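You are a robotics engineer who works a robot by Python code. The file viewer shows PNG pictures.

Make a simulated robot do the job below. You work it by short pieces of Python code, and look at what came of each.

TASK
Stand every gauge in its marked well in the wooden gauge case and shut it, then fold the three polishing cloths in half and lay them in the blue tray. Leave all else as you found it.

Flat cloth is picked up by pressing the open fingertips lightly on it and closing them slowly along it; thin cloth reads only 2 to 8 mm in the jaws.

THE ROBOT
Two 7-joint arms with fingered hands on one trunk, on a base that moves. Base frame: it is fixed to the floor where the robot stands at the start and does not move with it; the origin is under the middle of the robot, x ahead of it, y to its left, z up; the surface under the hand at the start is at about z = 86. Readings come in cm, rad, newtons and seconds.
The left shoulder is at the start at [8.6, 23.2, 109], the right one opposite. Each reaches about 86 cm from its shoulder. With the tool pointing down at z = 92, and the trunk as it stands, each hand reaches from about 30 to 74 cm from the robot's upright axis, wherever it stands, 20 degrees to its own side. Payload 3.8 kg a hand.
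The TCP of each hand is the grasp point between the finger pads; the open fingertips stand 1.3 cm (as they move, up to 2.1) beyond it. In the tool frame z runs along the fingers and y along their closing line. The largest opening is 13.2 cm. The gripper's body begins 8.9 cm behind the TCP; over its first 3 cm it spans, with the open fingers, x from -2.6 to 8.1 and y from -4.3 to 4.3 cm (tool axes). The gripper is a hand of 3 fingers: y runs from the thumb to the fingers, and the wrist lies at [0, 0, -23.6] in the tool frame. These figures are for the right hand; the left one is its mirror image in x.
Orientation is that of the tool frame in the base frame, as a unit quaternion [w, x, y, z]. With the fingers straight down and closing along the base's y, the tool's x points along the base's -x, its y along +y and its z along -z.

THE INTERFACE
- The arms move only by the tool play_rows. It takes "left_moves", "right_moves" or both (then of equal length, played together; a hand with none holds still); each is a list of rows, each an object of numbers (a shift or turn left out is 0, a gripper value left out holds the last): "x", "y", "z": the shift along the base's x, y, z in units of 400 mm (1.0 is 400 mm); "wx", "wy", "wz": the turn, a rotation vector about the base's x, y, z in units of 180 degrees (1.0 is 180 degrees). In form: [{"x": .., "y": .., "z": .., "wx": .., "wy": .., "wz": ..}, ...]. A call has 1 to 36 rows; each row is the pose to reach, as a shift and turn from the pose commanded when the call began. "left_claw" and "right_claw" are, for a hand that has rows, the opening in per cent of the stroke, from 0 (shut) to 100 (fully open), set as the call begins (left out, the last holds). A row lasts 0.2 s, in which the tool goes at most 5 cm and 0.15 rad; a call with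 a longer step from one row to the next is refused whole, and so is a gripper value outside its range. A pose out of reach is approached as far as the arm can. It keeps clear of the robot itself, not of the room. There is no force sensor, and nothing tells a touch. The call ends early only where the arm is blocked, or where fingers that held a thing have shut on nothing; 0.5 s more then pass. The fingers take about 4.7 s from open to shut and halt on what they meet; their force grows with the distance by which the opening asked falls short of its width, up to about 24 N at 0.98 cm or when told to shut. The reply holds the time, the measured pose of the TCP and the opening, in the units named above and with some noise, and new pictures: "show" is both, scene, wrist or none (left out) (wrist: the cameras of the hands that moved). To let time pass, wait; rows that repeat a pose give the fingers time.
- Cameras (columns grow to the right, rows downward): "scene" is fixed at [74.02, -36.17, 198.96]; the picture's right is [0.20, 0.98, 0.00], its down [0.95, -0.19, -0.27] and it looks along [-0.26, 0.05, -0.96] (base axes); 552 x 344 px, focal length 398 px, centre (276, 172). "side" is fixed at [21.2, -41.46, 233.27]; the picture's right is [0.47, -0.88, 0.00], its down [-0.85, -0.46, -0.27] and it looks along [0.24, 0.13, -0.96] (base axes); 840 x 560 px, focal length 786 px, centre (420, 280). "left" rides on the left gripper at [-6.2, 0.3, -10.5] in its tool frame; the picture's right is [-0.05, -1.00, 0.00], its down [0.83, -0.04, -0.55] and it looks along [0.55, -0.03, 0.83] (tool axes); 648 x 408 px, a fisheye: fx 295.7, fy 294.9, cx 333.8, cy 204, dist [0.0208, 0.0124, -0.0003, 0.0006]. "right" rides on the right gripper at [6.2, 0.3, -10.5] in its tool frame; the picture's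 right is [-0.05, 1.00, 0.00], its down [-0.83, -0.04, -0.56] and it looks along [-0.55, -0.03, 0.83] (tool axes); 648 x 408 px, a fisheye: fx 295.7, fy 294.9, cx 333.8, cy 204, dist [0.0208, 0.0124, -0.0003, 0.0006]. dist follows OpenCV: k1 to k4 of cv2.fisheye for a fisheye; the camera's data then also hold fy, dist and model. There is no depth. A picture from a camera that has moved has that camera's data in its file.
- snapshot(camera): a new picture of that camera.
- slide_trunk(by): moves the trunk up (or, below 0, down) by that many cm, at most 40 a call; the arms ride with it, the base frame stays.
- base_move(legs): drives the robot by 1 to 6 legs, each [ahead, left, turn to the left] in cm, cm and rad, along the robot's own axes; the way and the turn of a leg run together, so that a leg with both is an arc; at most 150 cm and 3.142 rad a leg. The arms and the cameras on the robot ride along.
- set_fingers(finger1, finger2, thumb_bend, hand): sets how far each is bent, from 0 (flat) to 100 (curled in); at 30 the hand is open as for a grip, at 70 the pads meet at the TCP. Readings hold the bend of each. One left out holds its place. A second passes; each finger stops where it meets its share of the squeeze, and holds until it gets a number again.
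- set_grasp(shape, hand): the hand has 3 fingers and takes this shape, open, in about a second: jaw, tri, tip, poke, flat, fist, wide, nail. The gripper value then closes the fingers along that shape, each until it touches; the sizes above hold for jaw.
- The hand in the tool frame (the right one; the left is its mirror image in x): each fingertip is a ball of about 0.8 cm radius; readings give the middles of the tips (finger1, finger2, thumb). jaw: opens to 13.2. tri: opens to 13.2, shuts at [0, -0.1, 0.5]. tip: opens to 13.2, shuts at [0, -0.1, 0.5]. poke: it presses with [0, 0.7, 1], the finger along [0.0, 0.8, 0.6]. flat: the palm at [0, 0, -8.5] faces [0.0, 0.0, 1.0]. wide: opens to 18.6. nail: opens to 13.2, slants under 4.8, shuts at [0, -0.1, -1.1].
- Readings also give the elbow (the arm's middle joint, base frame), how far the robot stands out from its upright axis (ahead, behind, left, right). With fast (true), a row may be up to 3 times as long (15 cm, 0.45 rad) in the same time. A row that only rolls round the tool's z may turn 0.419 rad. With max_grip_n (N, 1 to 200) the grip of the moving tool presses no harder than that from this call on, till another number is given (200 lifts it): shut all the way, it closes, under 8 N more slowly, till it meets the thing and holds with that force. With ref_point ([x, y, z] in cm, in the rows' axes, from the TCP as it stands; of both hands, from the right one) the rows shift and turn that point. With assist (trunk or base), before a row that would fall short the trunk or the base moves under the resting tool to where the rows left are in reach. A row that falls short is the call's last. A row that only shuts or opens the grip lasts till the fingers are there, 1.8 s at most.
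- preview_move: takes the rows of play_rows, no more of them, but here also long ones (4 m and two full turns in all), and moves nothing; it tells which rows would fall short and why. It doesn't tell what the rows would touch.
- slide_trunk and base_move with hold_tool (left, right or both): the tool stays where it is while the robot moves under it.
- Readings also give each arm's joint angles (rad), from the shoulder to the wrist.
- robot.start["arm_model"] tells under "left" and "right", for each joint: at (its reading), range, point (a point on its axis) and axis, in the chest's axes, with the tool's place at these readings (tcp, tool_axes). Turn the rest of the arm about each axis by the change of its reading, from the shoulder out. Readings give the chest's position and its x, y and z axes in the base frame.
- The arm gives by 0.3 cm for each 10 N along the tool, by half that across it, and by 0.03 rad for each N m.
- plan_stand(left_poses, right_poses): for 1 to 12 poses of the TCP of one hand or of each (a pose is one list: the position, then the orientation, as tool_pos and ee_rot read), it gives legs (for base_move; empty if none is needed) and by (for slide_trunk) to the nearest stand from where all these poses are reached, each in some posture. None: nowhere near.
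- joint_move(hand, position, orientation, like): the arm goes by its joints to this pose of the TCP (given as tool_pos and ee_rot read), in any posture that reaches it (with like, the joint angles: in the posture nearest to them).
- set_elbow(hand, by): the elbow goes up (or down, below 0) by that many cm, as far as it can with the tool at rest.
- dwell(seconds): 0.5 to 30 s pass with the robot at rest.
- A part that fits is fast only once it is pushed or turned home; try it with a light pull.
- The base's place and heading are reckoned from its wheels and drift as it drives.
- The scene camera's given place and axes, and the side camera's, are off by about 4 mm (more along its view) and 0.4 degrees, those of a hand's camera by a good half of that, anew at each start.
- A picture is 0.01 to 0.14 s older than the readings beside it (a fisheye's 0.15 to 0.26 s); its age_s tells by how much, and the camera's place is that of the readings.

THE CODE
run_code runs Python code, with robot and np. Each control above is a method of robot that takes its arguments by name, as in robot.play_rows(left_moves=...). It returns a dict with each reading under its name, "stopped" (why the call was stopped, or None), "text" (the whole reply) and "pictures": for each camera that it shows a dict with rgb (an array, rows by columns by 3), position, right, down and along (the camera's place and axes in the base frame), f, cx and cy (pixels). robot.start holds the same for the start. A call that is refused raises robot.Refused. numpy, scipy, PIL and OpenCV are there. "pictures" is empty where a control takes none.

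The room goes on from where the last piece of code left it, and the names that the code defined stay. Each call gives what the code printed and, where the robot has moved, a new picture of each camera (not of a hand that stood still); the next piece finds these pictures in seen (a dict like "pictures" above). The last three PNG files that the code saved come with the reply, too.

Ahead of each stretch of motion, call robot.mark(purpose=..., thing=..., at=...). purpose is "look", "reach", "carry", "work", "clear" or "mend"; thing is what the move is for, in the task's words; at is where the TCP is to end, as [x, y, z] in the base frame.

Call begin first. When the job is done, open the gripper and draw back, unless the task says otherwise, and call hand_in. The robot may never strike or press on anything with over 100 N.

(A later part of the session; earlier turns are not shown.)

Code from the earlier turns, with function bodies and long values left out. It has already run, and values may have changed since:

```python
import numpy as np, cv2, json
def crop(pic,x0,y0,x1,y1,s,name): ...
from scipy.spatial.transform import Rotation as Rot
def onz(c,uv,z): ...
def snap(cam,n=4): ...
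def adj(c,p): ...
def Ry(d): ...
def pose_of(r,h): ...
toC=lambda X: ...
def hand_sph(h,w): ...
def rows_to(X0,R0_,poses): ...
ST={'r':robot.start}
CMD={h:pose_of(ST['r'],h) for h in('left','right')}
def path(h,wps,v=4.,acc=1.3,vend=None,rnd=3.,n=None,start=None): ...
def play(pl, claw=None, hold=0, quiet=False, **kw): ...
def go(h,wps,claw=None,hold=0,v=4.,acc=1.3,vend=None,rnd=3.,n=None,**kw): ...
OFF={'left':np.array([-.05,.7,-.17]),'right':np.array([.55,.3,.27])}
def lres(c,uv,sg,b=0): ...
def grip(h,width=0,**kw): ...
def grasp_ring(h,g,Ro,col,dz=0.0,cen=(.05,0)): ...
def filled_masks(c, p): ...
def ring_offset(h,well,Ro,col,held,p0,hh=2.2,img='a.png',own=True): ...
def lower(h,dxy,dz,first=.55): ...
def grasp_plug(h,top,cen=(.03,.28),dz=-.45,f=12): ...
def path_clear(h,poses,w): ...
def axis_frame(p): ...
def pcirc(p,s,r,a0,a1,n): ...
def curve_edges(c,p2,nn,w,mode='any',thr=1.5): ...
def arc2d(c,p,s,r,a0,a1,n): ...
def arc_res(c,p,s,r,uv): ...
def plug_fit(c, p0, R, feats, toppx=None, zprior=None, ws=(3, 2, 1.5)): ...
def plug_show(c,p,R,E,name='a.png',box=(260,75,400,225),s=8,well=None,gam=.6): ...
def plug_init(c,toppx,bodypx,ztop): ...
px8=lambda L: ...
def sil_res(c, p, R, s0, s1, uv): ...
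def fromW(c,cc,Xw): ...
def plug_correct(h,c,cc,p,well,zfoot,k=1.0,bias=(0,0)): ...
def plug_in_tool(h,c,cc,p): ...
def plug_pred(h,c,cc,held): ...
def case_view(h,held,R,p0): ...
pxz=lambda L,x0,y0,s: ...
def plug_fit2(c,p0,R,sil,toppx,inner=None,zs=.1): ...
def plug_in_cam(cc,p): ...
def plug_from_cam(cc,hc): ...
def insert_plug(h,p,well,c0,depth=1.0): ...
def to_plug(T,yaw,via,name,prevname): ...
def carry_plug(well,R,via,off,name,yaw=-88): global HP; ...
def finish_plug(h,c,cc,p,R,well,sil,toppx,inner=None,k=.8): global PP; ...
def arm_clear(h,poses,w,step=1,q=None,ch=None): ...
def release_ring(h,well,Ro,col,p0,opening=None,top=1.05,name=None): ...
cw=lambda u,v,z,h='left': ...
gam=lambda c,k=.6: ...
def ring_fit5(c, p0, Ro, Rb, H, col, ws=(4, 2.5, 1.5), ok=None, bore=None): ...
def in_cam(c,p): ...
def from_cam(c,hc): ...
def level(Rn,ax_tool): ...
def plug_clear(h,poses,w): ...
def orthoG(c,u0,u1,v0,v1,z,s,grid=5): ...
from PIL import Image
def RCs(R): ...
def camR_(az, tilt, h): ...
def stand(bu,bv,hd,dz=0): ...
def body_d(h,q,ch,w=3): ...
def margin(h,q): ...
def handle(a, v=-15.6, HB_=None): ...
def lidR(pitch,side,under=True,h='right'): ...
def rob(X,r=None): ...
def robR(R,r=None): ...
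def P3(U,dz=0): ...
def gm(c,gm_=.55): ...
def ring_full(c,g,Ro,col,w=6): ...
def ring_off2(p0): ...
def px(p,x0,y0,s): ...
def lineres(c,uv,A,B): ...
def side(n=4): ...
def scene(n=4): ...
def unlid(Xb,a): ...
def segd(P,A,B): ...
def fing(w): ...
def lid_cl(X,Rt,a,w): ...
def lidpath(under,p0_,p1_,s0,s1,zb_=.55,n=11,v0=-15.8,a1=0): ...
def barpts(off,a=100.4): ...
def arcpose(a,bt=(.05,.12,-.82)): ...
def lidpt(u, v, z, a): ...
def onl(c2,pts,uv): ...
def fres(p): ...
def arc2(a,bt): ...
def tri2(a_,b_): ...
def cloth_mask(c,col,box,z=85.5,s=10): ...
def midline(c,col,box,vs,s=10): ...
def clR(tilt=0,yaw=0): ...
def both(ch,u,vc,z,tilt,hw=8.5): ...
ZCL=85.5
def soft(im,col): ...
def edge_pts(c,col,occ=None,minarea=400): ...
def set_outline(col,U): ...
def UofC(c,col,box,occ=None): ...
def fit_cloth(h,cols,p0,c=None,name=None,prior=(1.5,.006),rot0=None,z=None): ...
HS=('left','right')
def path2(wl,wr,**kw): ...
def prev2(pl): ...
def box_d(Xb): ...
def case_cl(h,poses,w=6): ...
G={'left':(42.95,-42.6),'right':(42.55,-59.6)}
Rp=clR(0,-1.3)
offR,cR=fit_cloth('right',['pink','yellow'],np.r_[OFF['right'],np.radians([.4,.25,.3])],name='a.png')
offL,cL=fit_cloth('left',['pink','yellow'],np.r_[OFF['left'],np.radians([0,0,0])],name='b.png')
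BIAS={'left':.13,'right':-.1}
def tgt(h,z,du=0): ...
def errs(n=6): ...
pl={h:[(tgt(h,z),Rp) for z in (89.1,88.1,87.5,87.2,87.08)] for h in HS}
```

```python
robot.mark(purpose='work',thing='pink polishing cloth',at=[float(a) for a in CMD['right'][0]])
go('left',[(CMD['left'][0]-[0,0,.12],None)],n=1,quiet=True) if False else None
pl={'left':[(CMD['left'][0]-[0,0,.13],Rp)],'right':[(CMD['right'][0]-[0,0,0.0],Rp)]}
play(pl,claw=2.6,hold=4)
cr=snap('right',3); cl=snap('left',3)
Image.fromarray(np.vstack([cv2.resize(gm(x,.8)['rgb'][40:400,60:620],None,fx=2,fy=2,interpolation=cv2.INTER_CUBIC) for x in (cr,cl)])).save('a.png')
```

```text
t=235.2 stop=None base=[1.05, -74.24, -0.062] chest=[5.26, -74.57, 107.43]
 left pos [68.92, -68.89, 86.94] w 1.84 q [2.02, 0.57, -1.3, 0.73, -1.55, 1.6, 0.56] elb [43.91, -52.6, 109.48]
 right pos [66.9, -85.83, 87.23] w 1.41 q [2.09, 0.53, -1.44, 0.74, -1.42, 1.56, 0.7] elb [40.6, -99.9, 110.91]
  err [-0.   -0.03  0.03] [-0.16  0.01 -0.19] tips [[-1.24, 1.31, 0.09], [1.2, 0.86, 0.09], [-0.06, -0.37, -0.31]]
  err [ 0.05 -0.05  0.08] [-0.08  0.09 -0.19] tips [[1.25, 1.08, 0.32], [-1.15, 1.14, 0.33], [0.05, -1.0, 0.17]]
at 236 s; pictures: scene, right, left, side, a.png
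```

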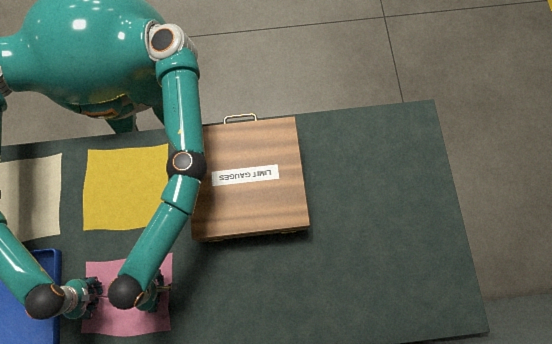

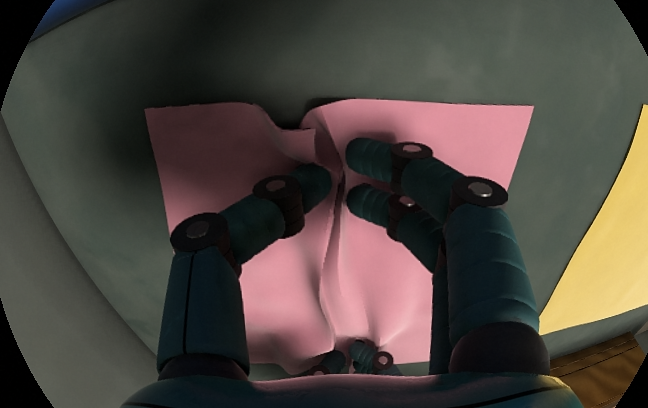

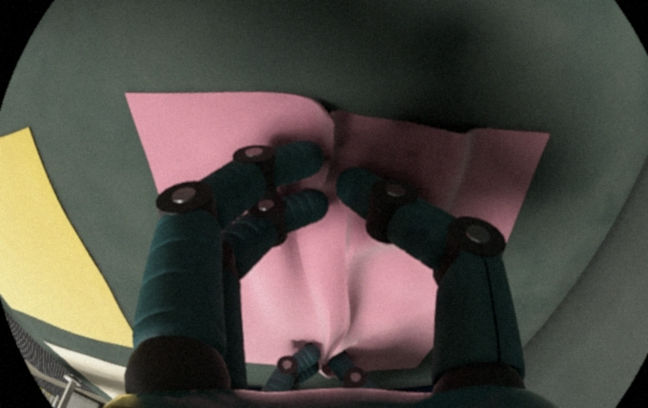

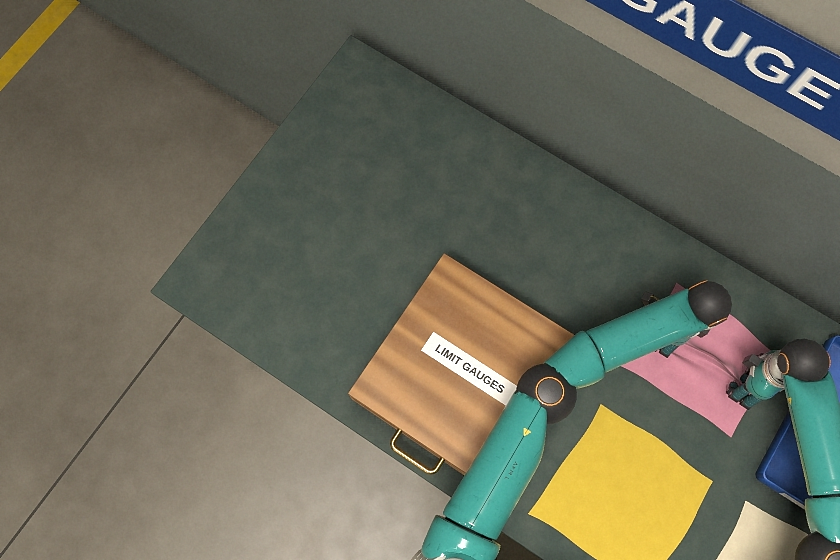

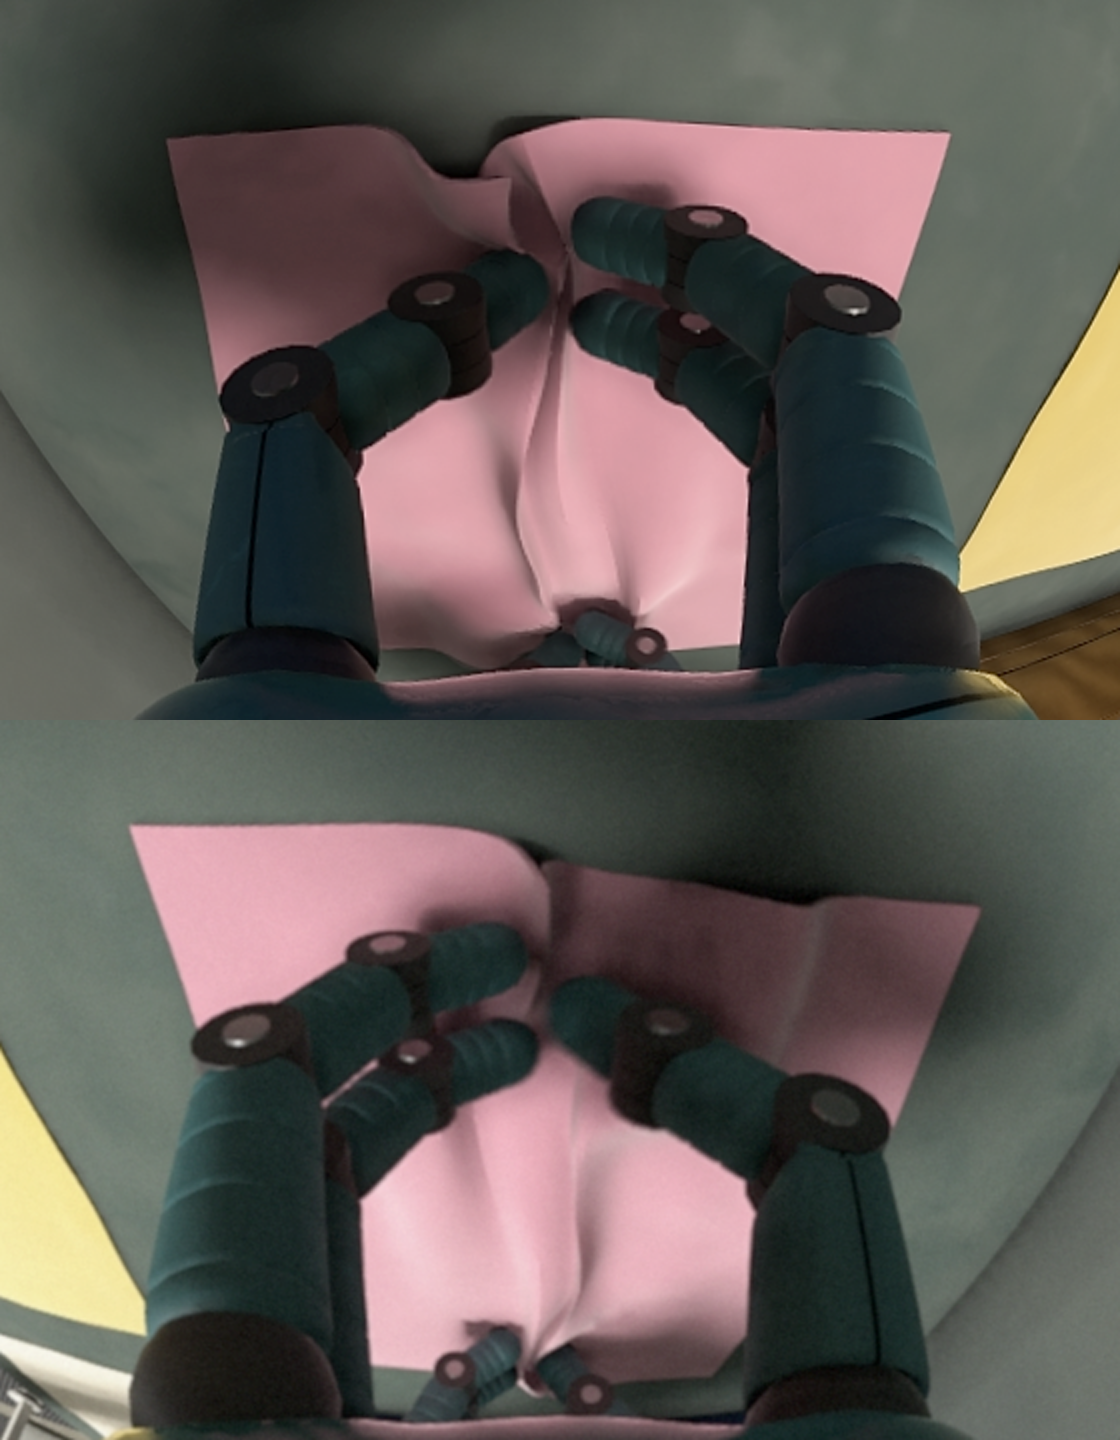

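```python
def two(box=(230,80,450,260),s=5,g_=.7,name='a.png',n=4):
    global cr,cl
    cr=snap('right',n); cl=snap('left',n); x0,y0,x1,y1=box
    Image.fromarray(np.vstack([cv2.resize(gm(x,g_)['rgb'][y0:y1,x0:x1],None,fx=s,fy=s,interpolation=cv2.INTER_CUBIC) for x in (cr,cl)])).save(name)
two((210,80,470,240),4)
two((250,290,430,400),6,name='b.png')
print(ST['r']['left_bend'],ST['r']['right_bend'])
sd=side(); crop(sd,600,260,800,460,6,'c.png')
```

```text
[69.0, 71.0, 68.0] [69.0, 69.0, 67.0]
at 236 s; pictures: a.png, b.png, c.png
```

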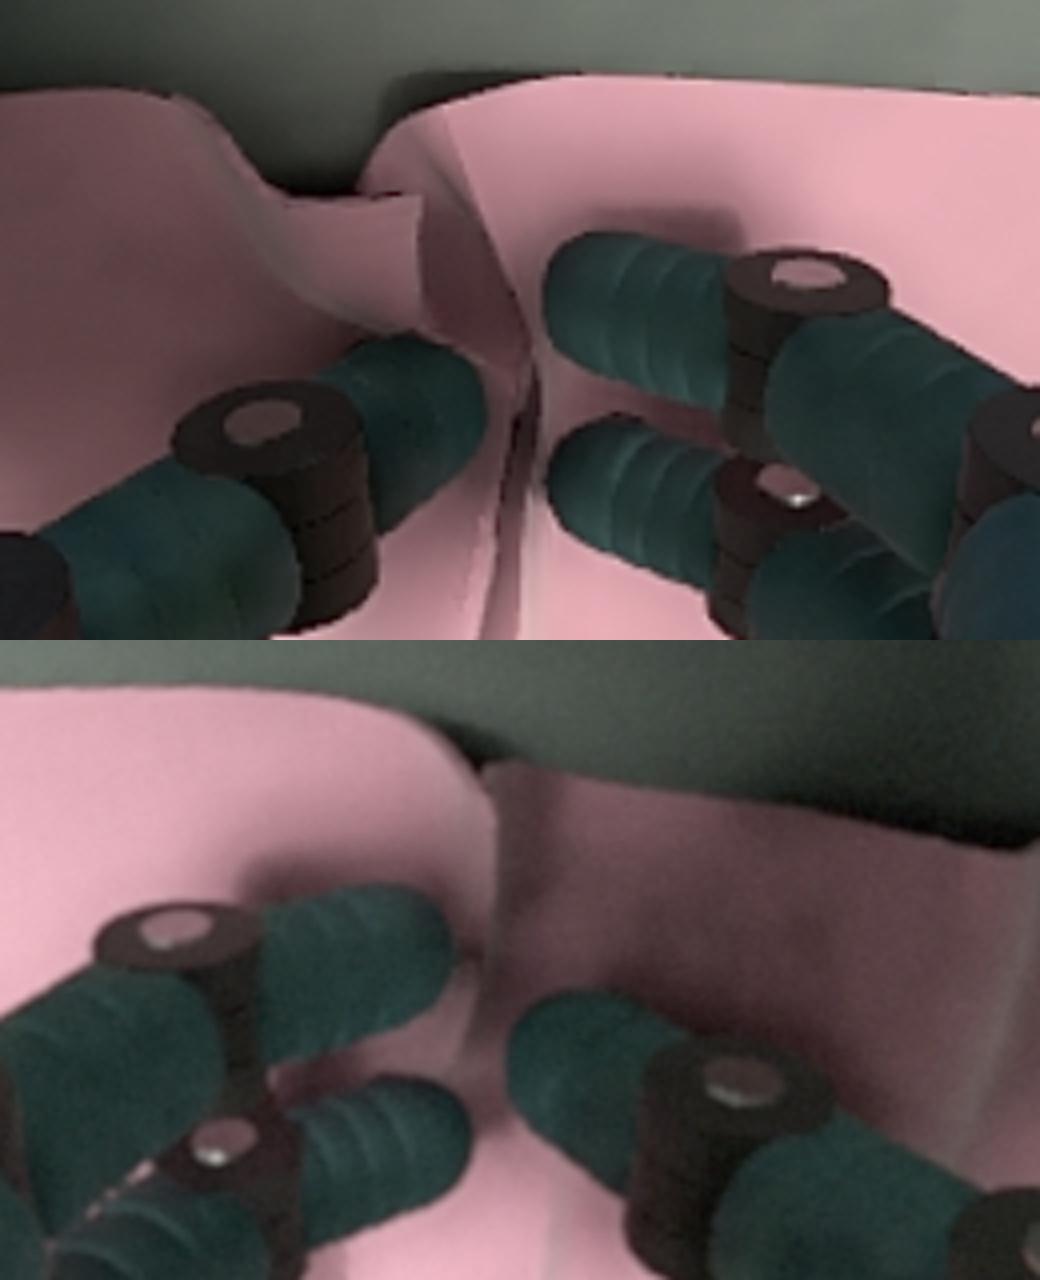

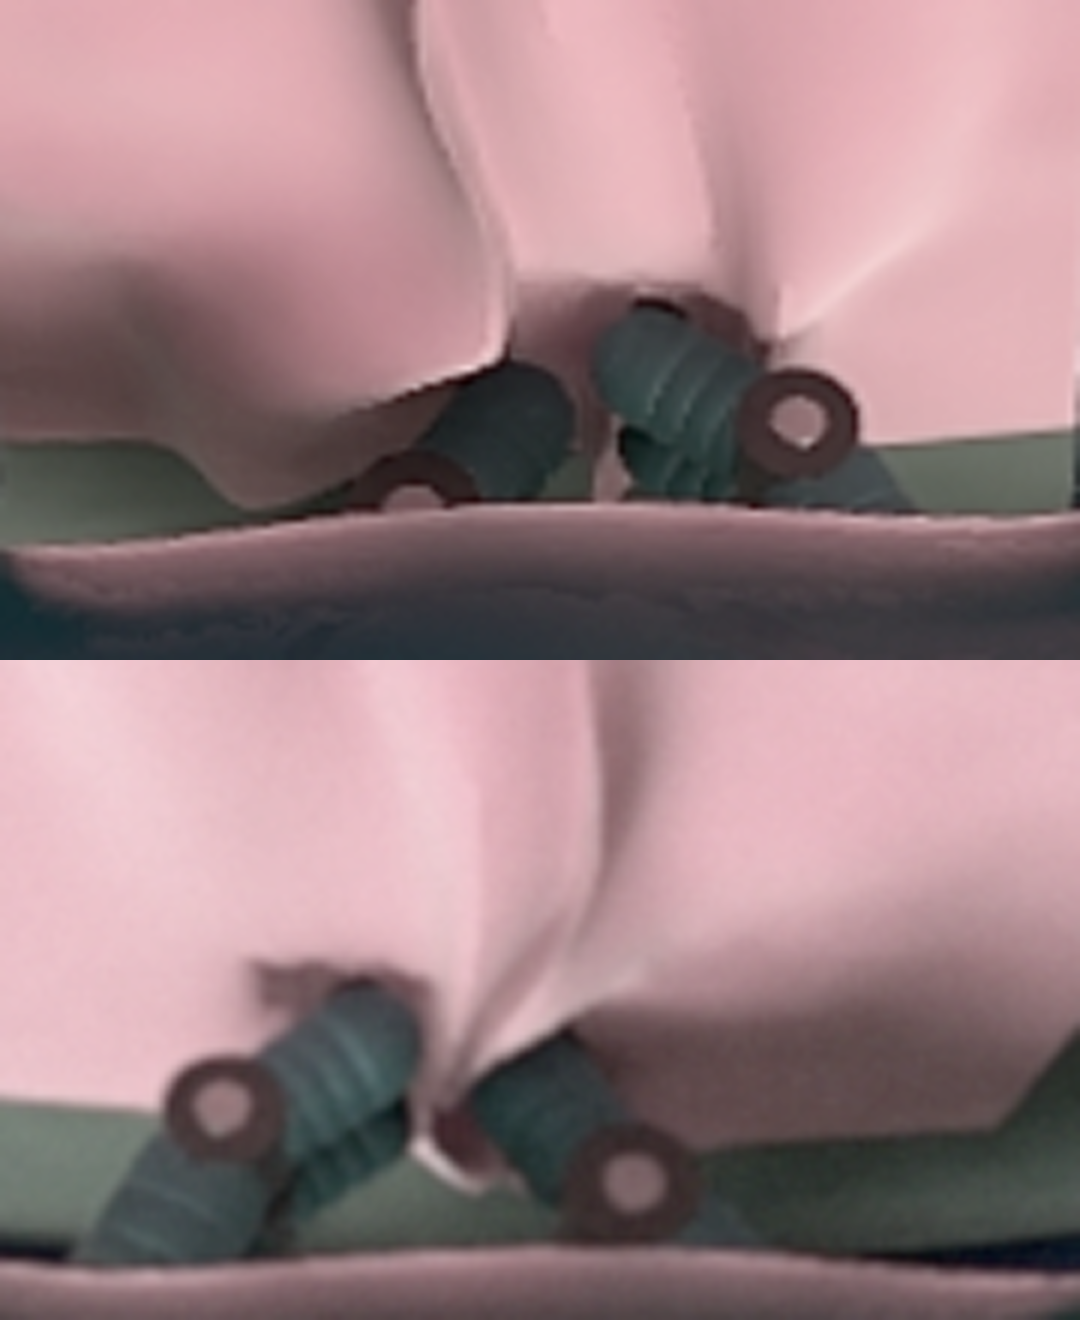

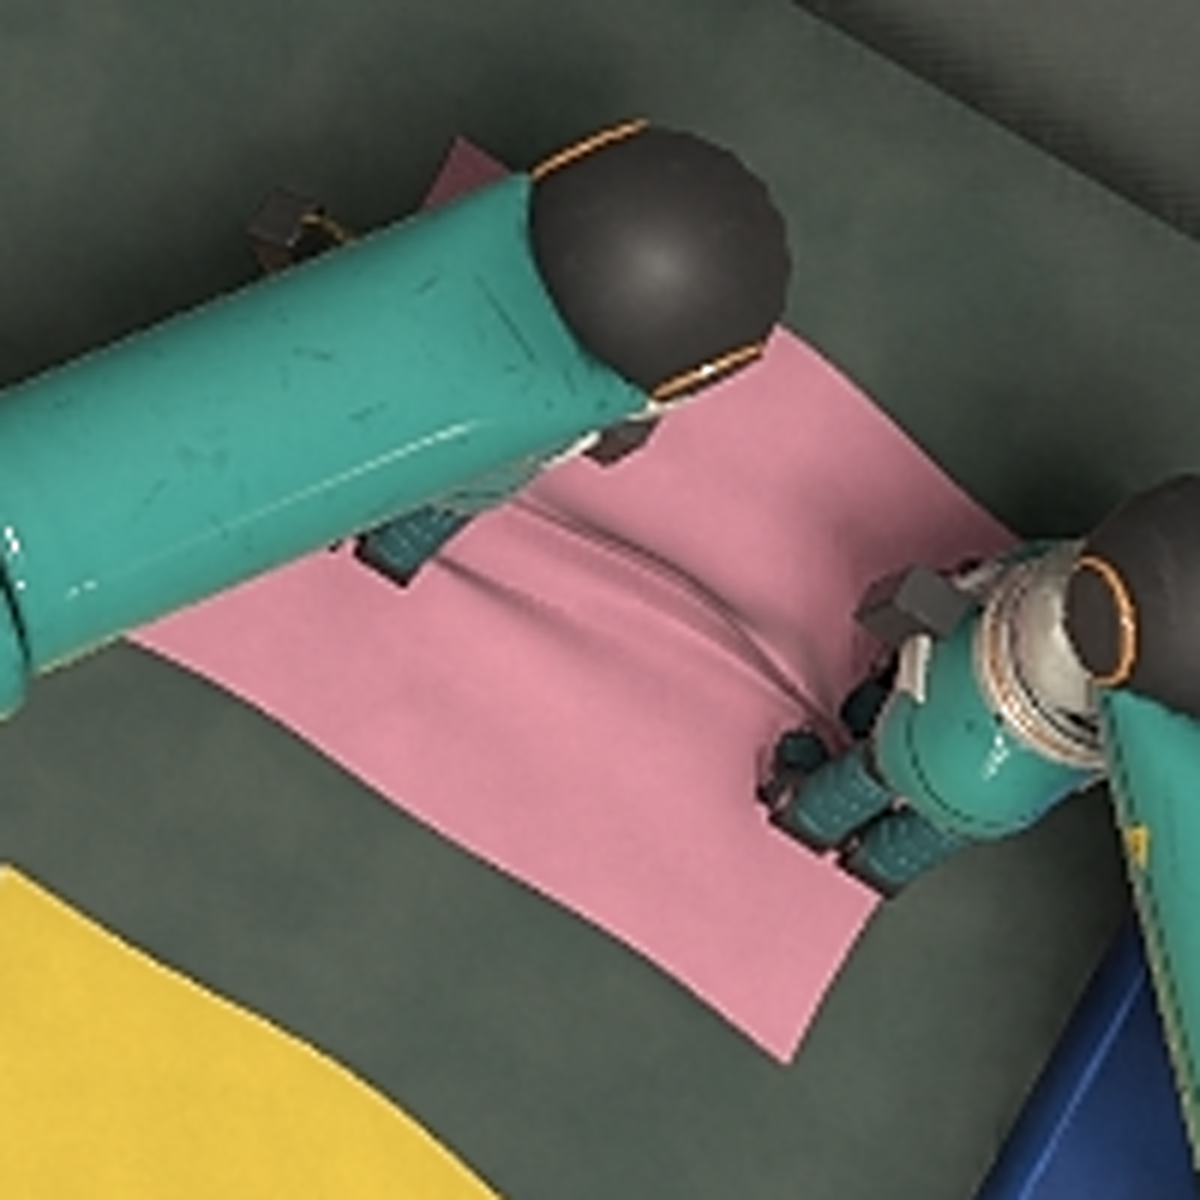

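```python
play({h:[CMD[h]] for h in HS},claw=0,hold=2)
two((210,80,470,240),4,name='b.png')
play({h:[(CMD[h][0]+[0,0,z],Rp) for z in (.4,1.,1.8,2.5)] for h in HS},hold=1)
two((60,40,620,400),2,g_=.8)
```

```text
t=236.9 stop=None base=[1.04, -74.24, -0.062] chest=[5.22, -74.57, 107.43]
 left pos [68.89, -68.91, 86.99] w 0.42 q [2.02, 0.57, -1.3, 0.74, -1.55, 1.6, 0.57] elb [43.91, -52.6, 109.48]
 right pos [66.85, -85.82, 87.25] w 0.74 q [2.09, 0.53, -1.44, 0.74, -1.42, 1.56, 0.7] elb [40.6, -99.9, 110.91]
  err [-0.03 -0.05  0.08] [-0.16  0.01 -0.19] tips [[-1.25, 1.04, 0.32], [1.2, 0.14, 0.18], [-0.04, 0.12, -0.08]]
  err [-0.   -0.04  0.1 ] [-0.08  0.09 -0.19] tips [[1.14, 0.79, 0.36], [-1.14, 0.94, 0.4], [0.05, -0.66, 0.19]]
t=238.2 stop=None base=[1.04, -74.24, -0.062] chest=[5.26, -74.57, 107.43]
 left pos [68.92, -68.93, 89.42] w 0.18 q [2.06, 0.57, -1.29, 0.72, -1.54, 1.64, 0.56] elb [43.8, -52.81, 110.8]
 right pos [66.83, -85.83, 89.69] w 0.56 q [2.13, 0.53, -1.43, 0.73, -1.41, 1.6, 0.7] elb [40.4, -99.7, 112.1]
  err [-0.   -0.07  0.01] [-0.16  0.01 -0.19] tips [[-1.24, 0.94, 0.33], [1.19, 0.09, 0.22], [0.03, 0.15, -0.14]]
  err [-0.02 -0.05  0.04] [-0.08  0.09 -0.19] tips [[1.14, 0.72, 0.25], [-1.23, 0.92, 0.4], [-0.07, -0.62, 0.18]]
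at 238 s; pictures: scene, right, left, side, b.png, a.png
```

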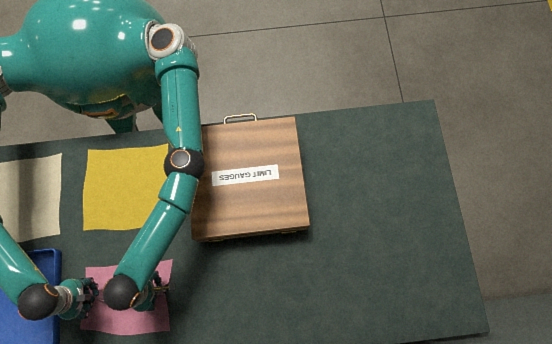

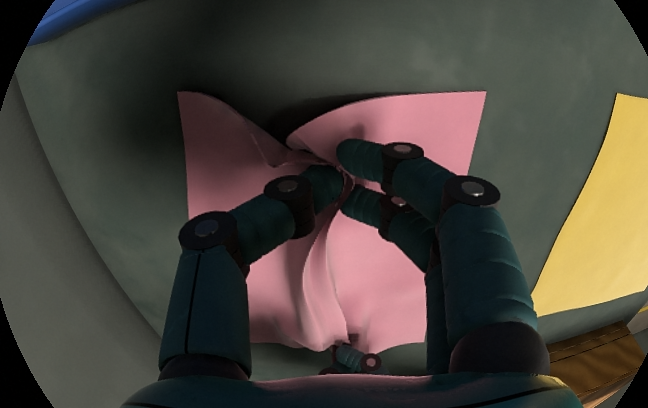

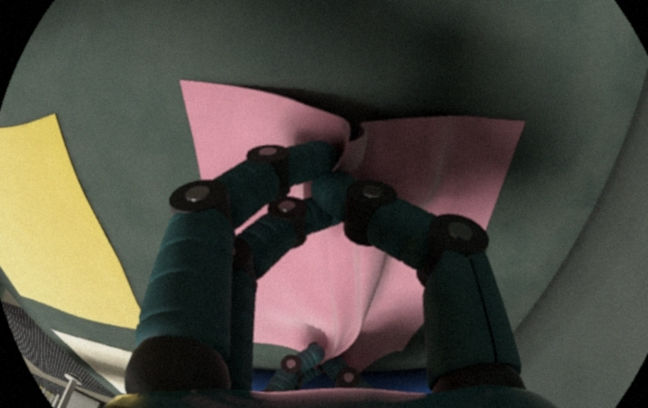

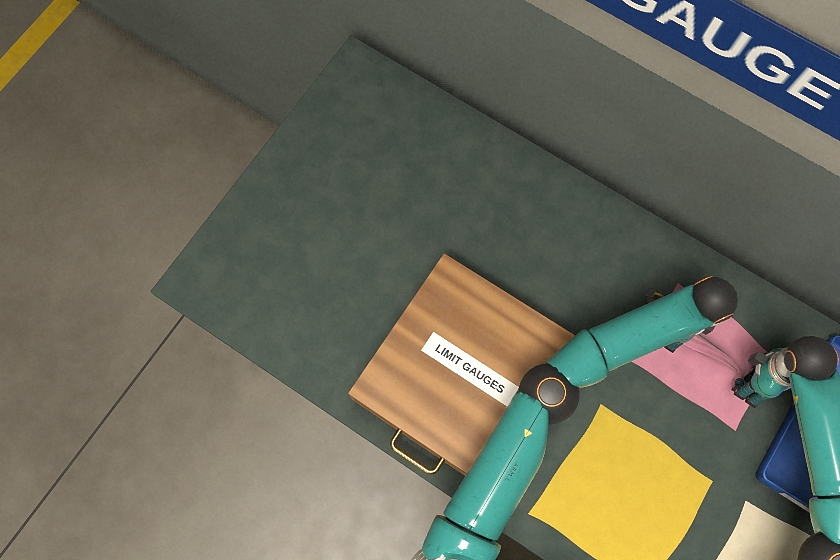

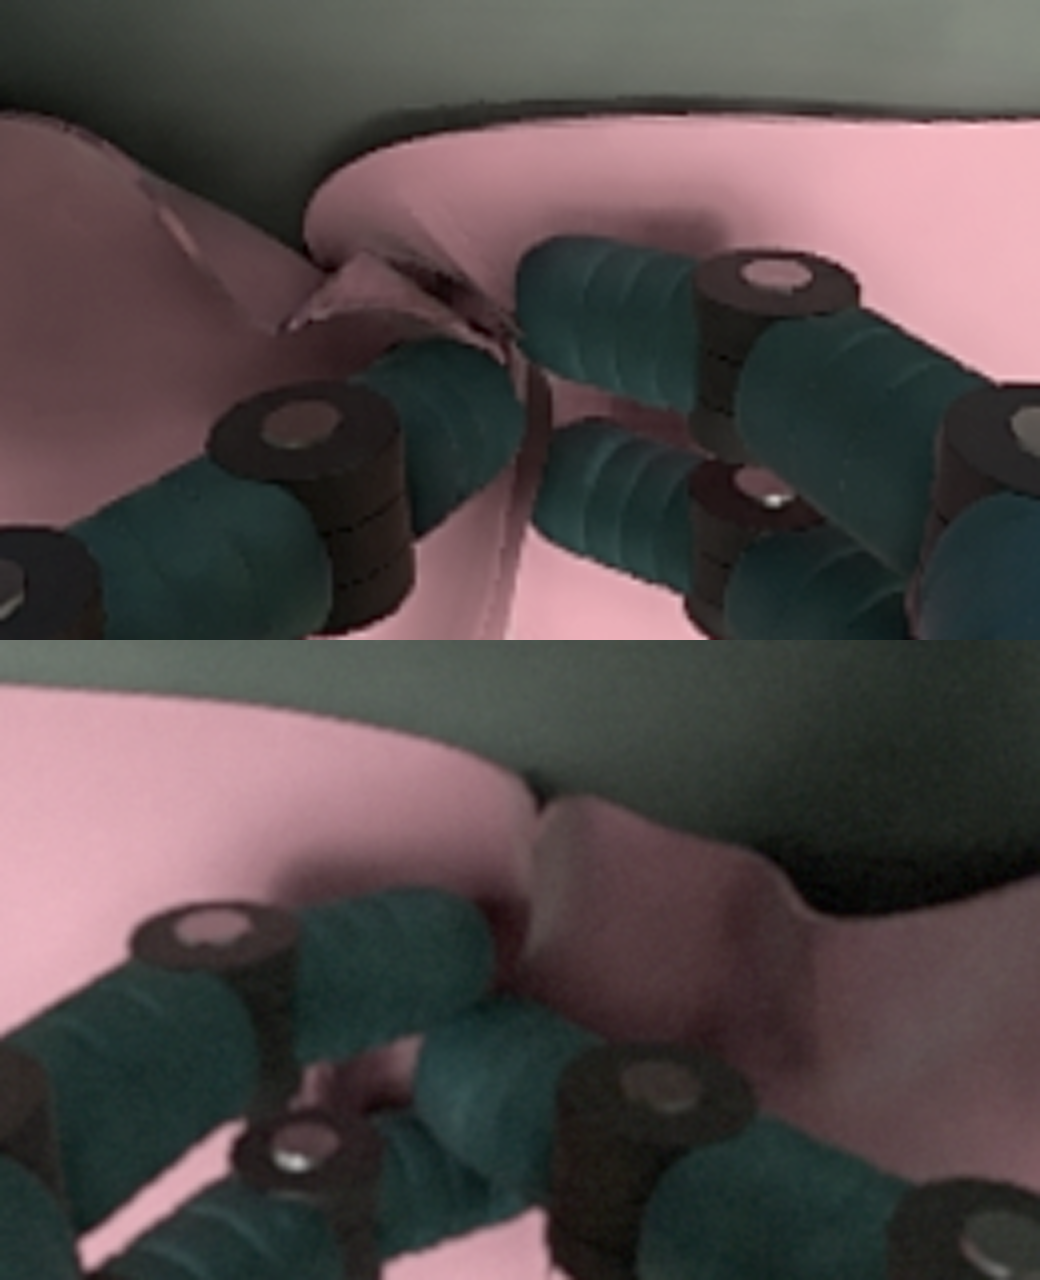

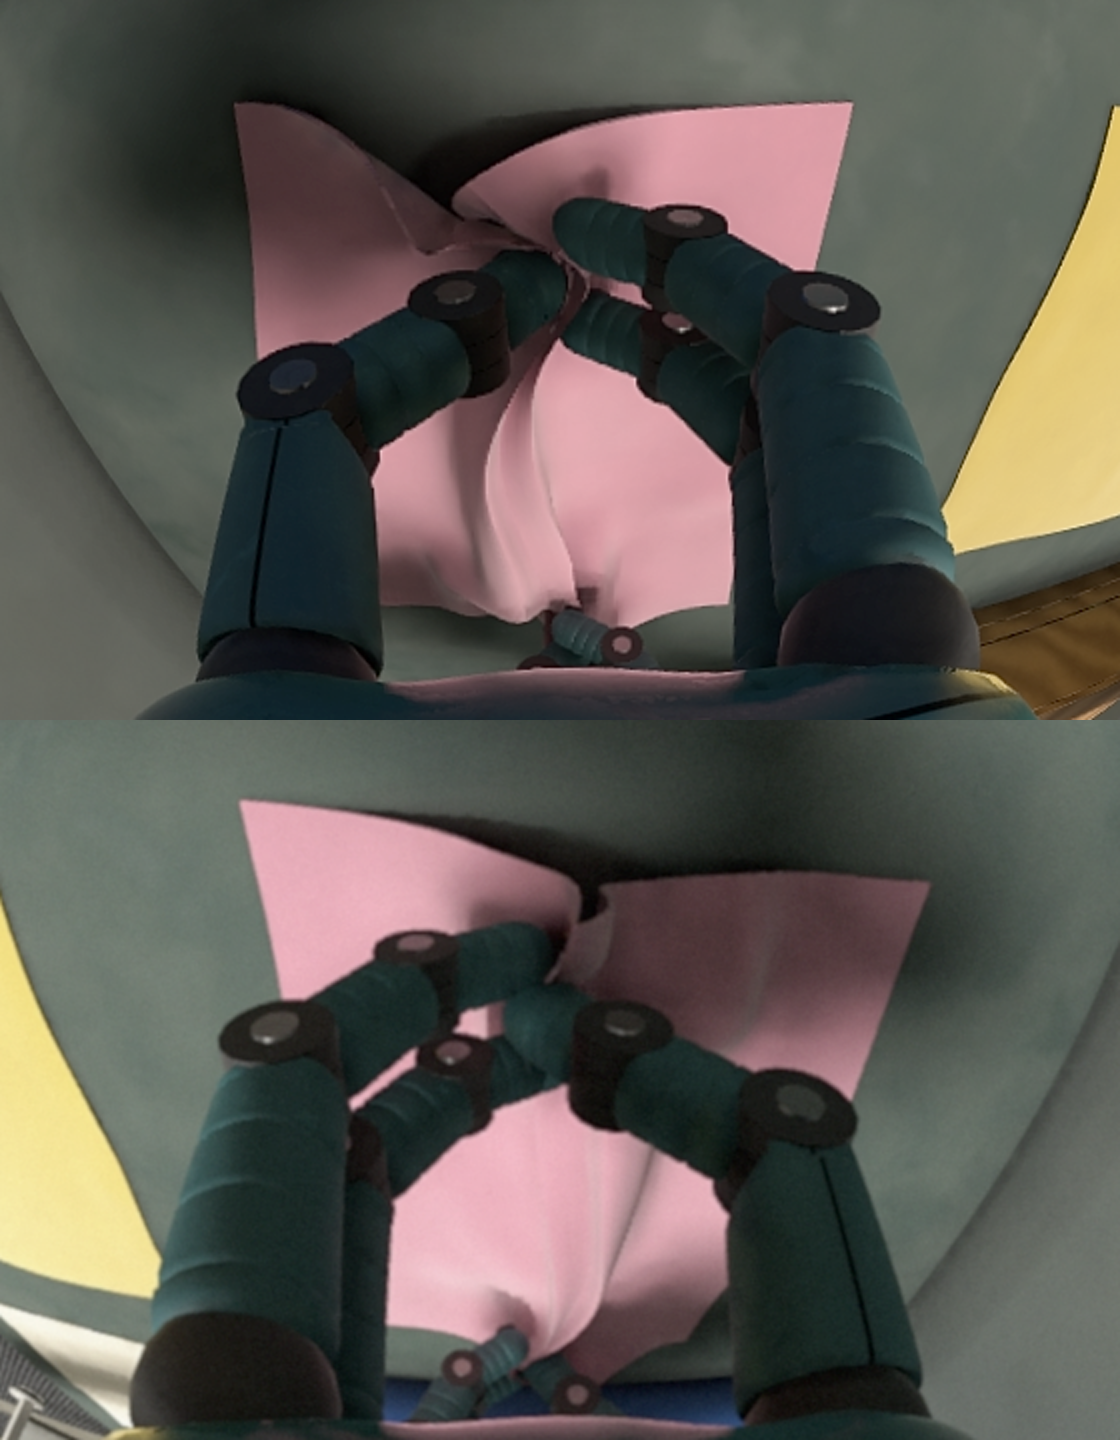

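```python
cr2=adj(cr,cR['p']); cl2=adj(cl,cL['p'])
for nm,c_,uv in (('R far',cr2,(177,91)),('R near',cr2,(486,91)),('L near',cl2,(180,80)),('L far',cl2,(524.5,121))): print(nm,toC(onz(c_,uv,ZCL)))
for h in HS: print(h,toC(pose_of(ST['r'],h)[0]+OFF[h]))
sd=side(); sn=scene(); Image.fromarray(np.hstack([orthoG(sd,26,60,-68,-34,85.5,20),orthoG(sn,26,60,-68,-34,85.5,20)])).save('c.png')
two((210,80,470,240),4,name='b.png',n=6); two((250,290,430,400),6,name='a.png',n=6)
```

```text
R far [ 50.59 -63.83  85.5 ]
R near [ 34.31 -62.59  85.5 ]
L near [ 34.95 -38.58  85.5 ]
L far [ 53.77 -40.14  85.5 ]
left [ 42.82 -42.67  89.46]
right [ 42.63 -59.65  89.62]
at 238 s; pictures: c.png, b.png, a.png
```

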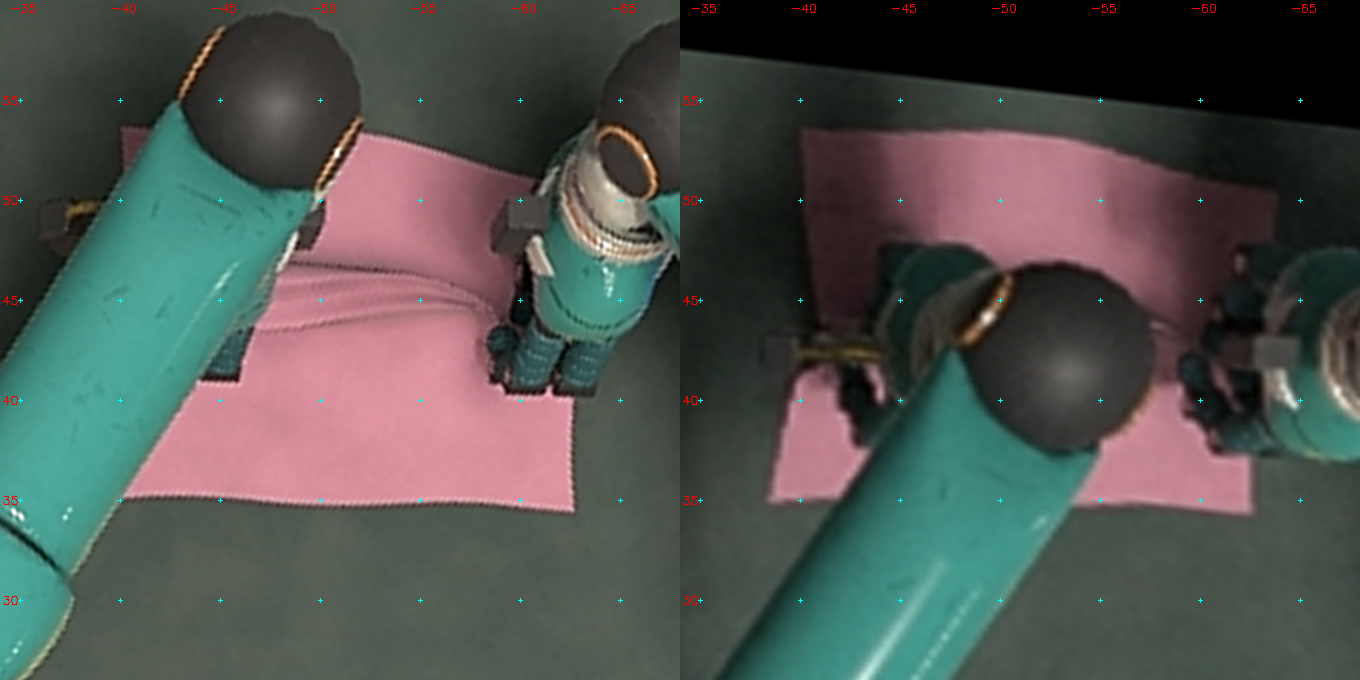

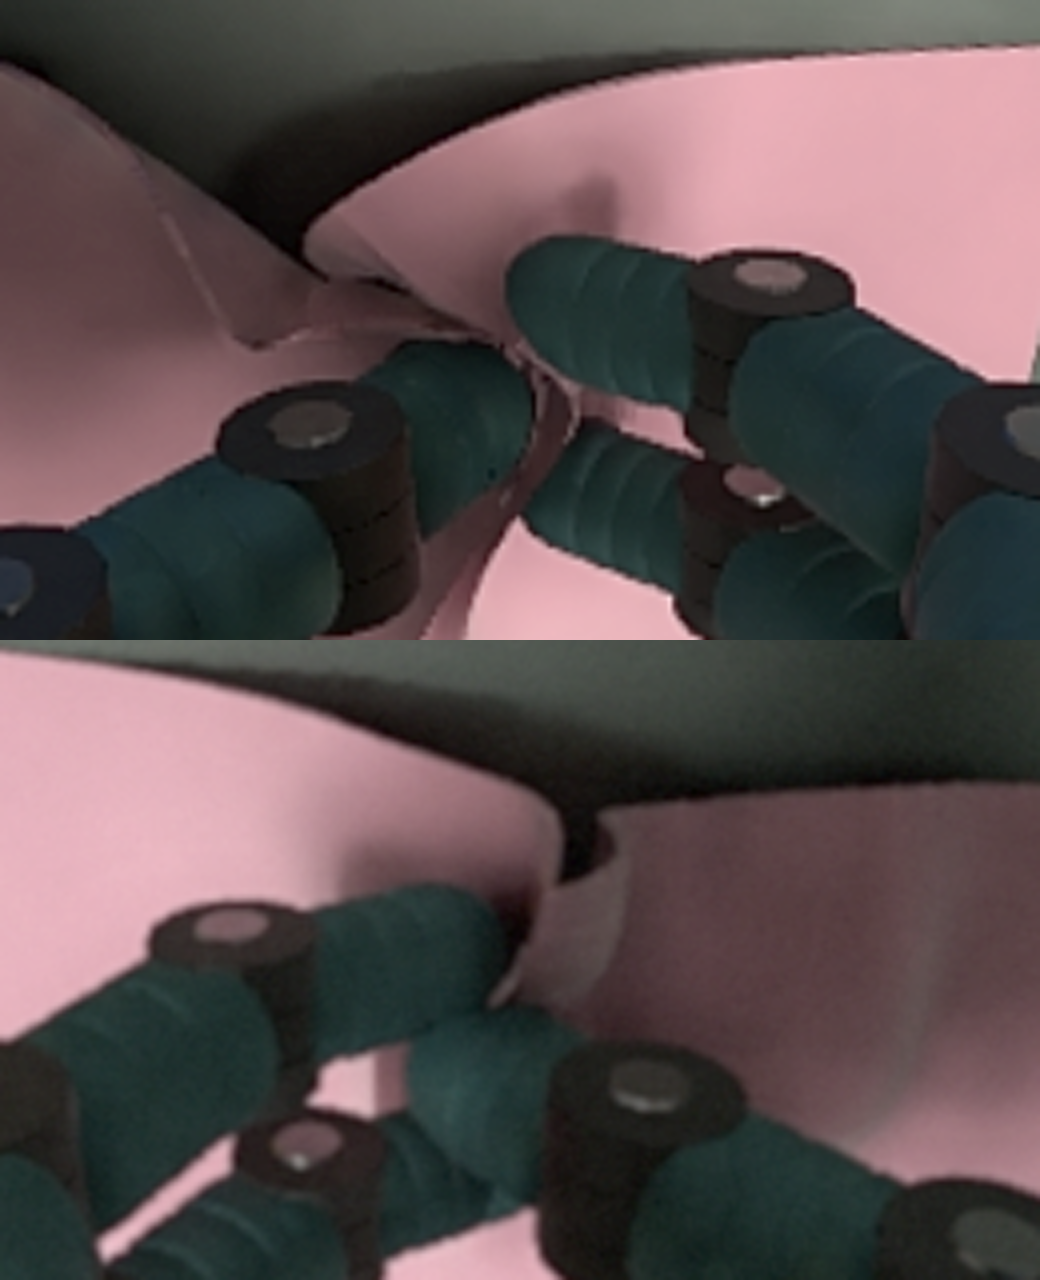

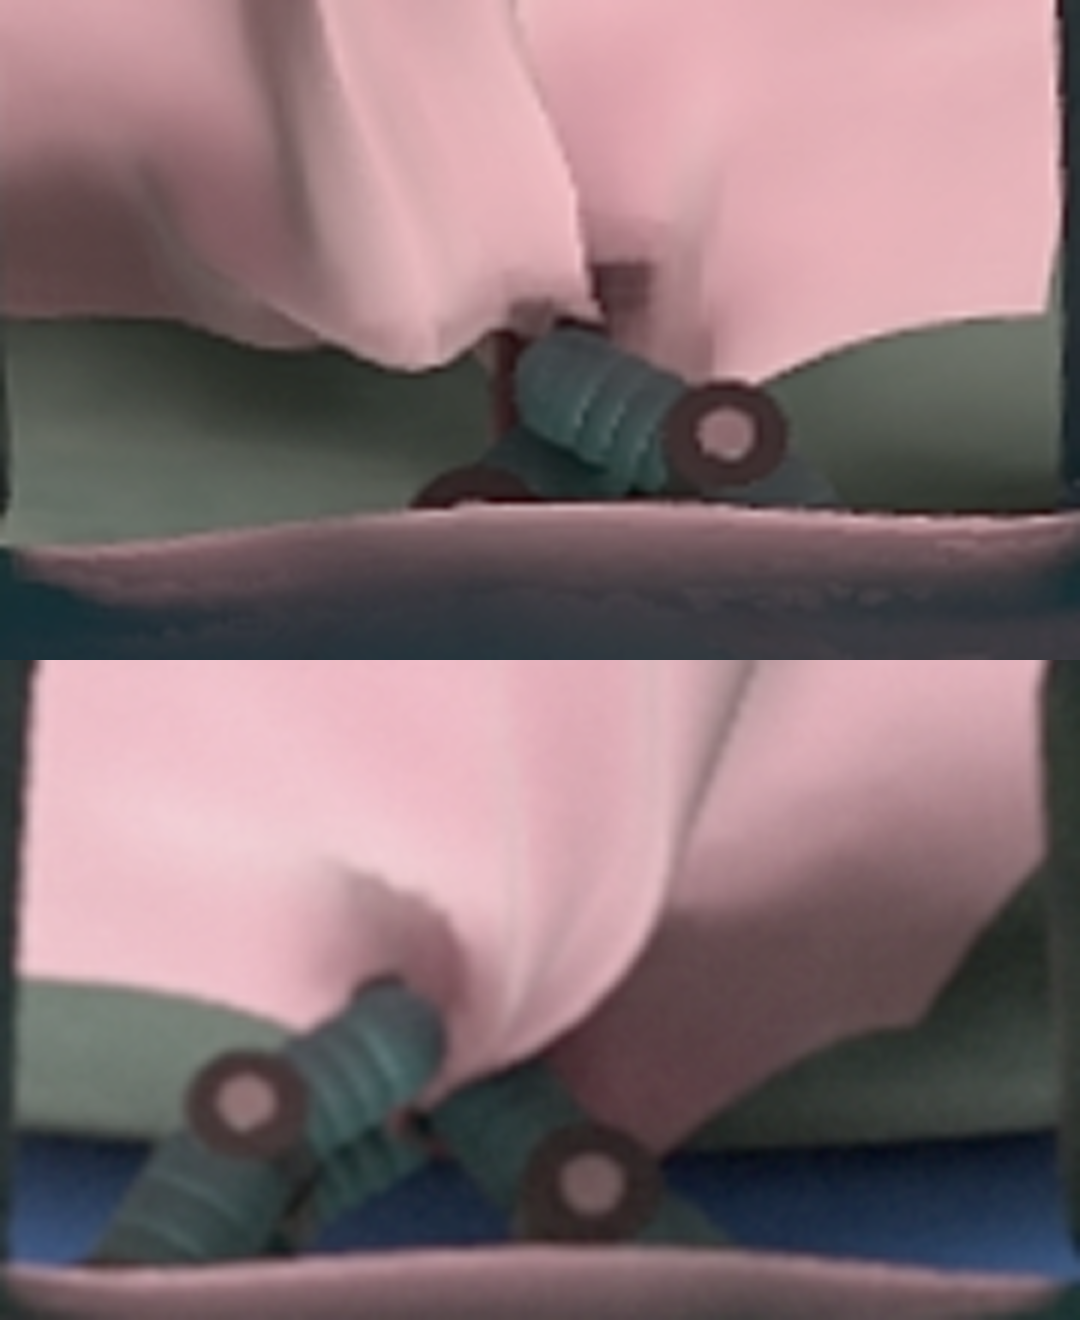

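```python
robot.mark(purpose='mend',thing='pink polishing cloth',at=[float(a) for a in cw(44.2,-42.8,88,'left')])
X=CMD['left'][0]; du=RCs(np.eye(3))[:,0]; dv=RCs(np.eye(3))[:,1]
play({'left':[(X+du*a,Rp) for a in (0,0,0,.2,.5,.9,1.2,1.4)]},claw=5.0,hold=2)
two((60,40,620,400),2,g_=.8)
cr2=adj(cr,cR['p']); cl2=adj(cl,cL['p'])
sd=side(); sn=scene(); Image.fromarray(np.hstack([orthoG(sd,26,60,-68,-34,85.5,20),orthoG(sn,26,60,-68,-34,85.5,20)])).save('c.png')
```

```text
t=240.9 stop=None base=[1.04, -74.24, -0.062] chest=[5.25, -74.58, 107.43]
 left pos [70.28, -69.01, 89.42] w 4.96 q [2.09, 0.48, -1.3, 0.51, -1.54, 1.64, 0.44] elb [43.5, -55.9, 110.79]
  err [-0.04 -0.03  0.01] [-0.24  0.09 -0.19] tips [[-1.16, 3.33, 0.6], [1.23, 3.29, 0.53], [-0.02, -3.36, 0.38]]
at 241 s; pictures: scene, left, side, a.png, c.png
```

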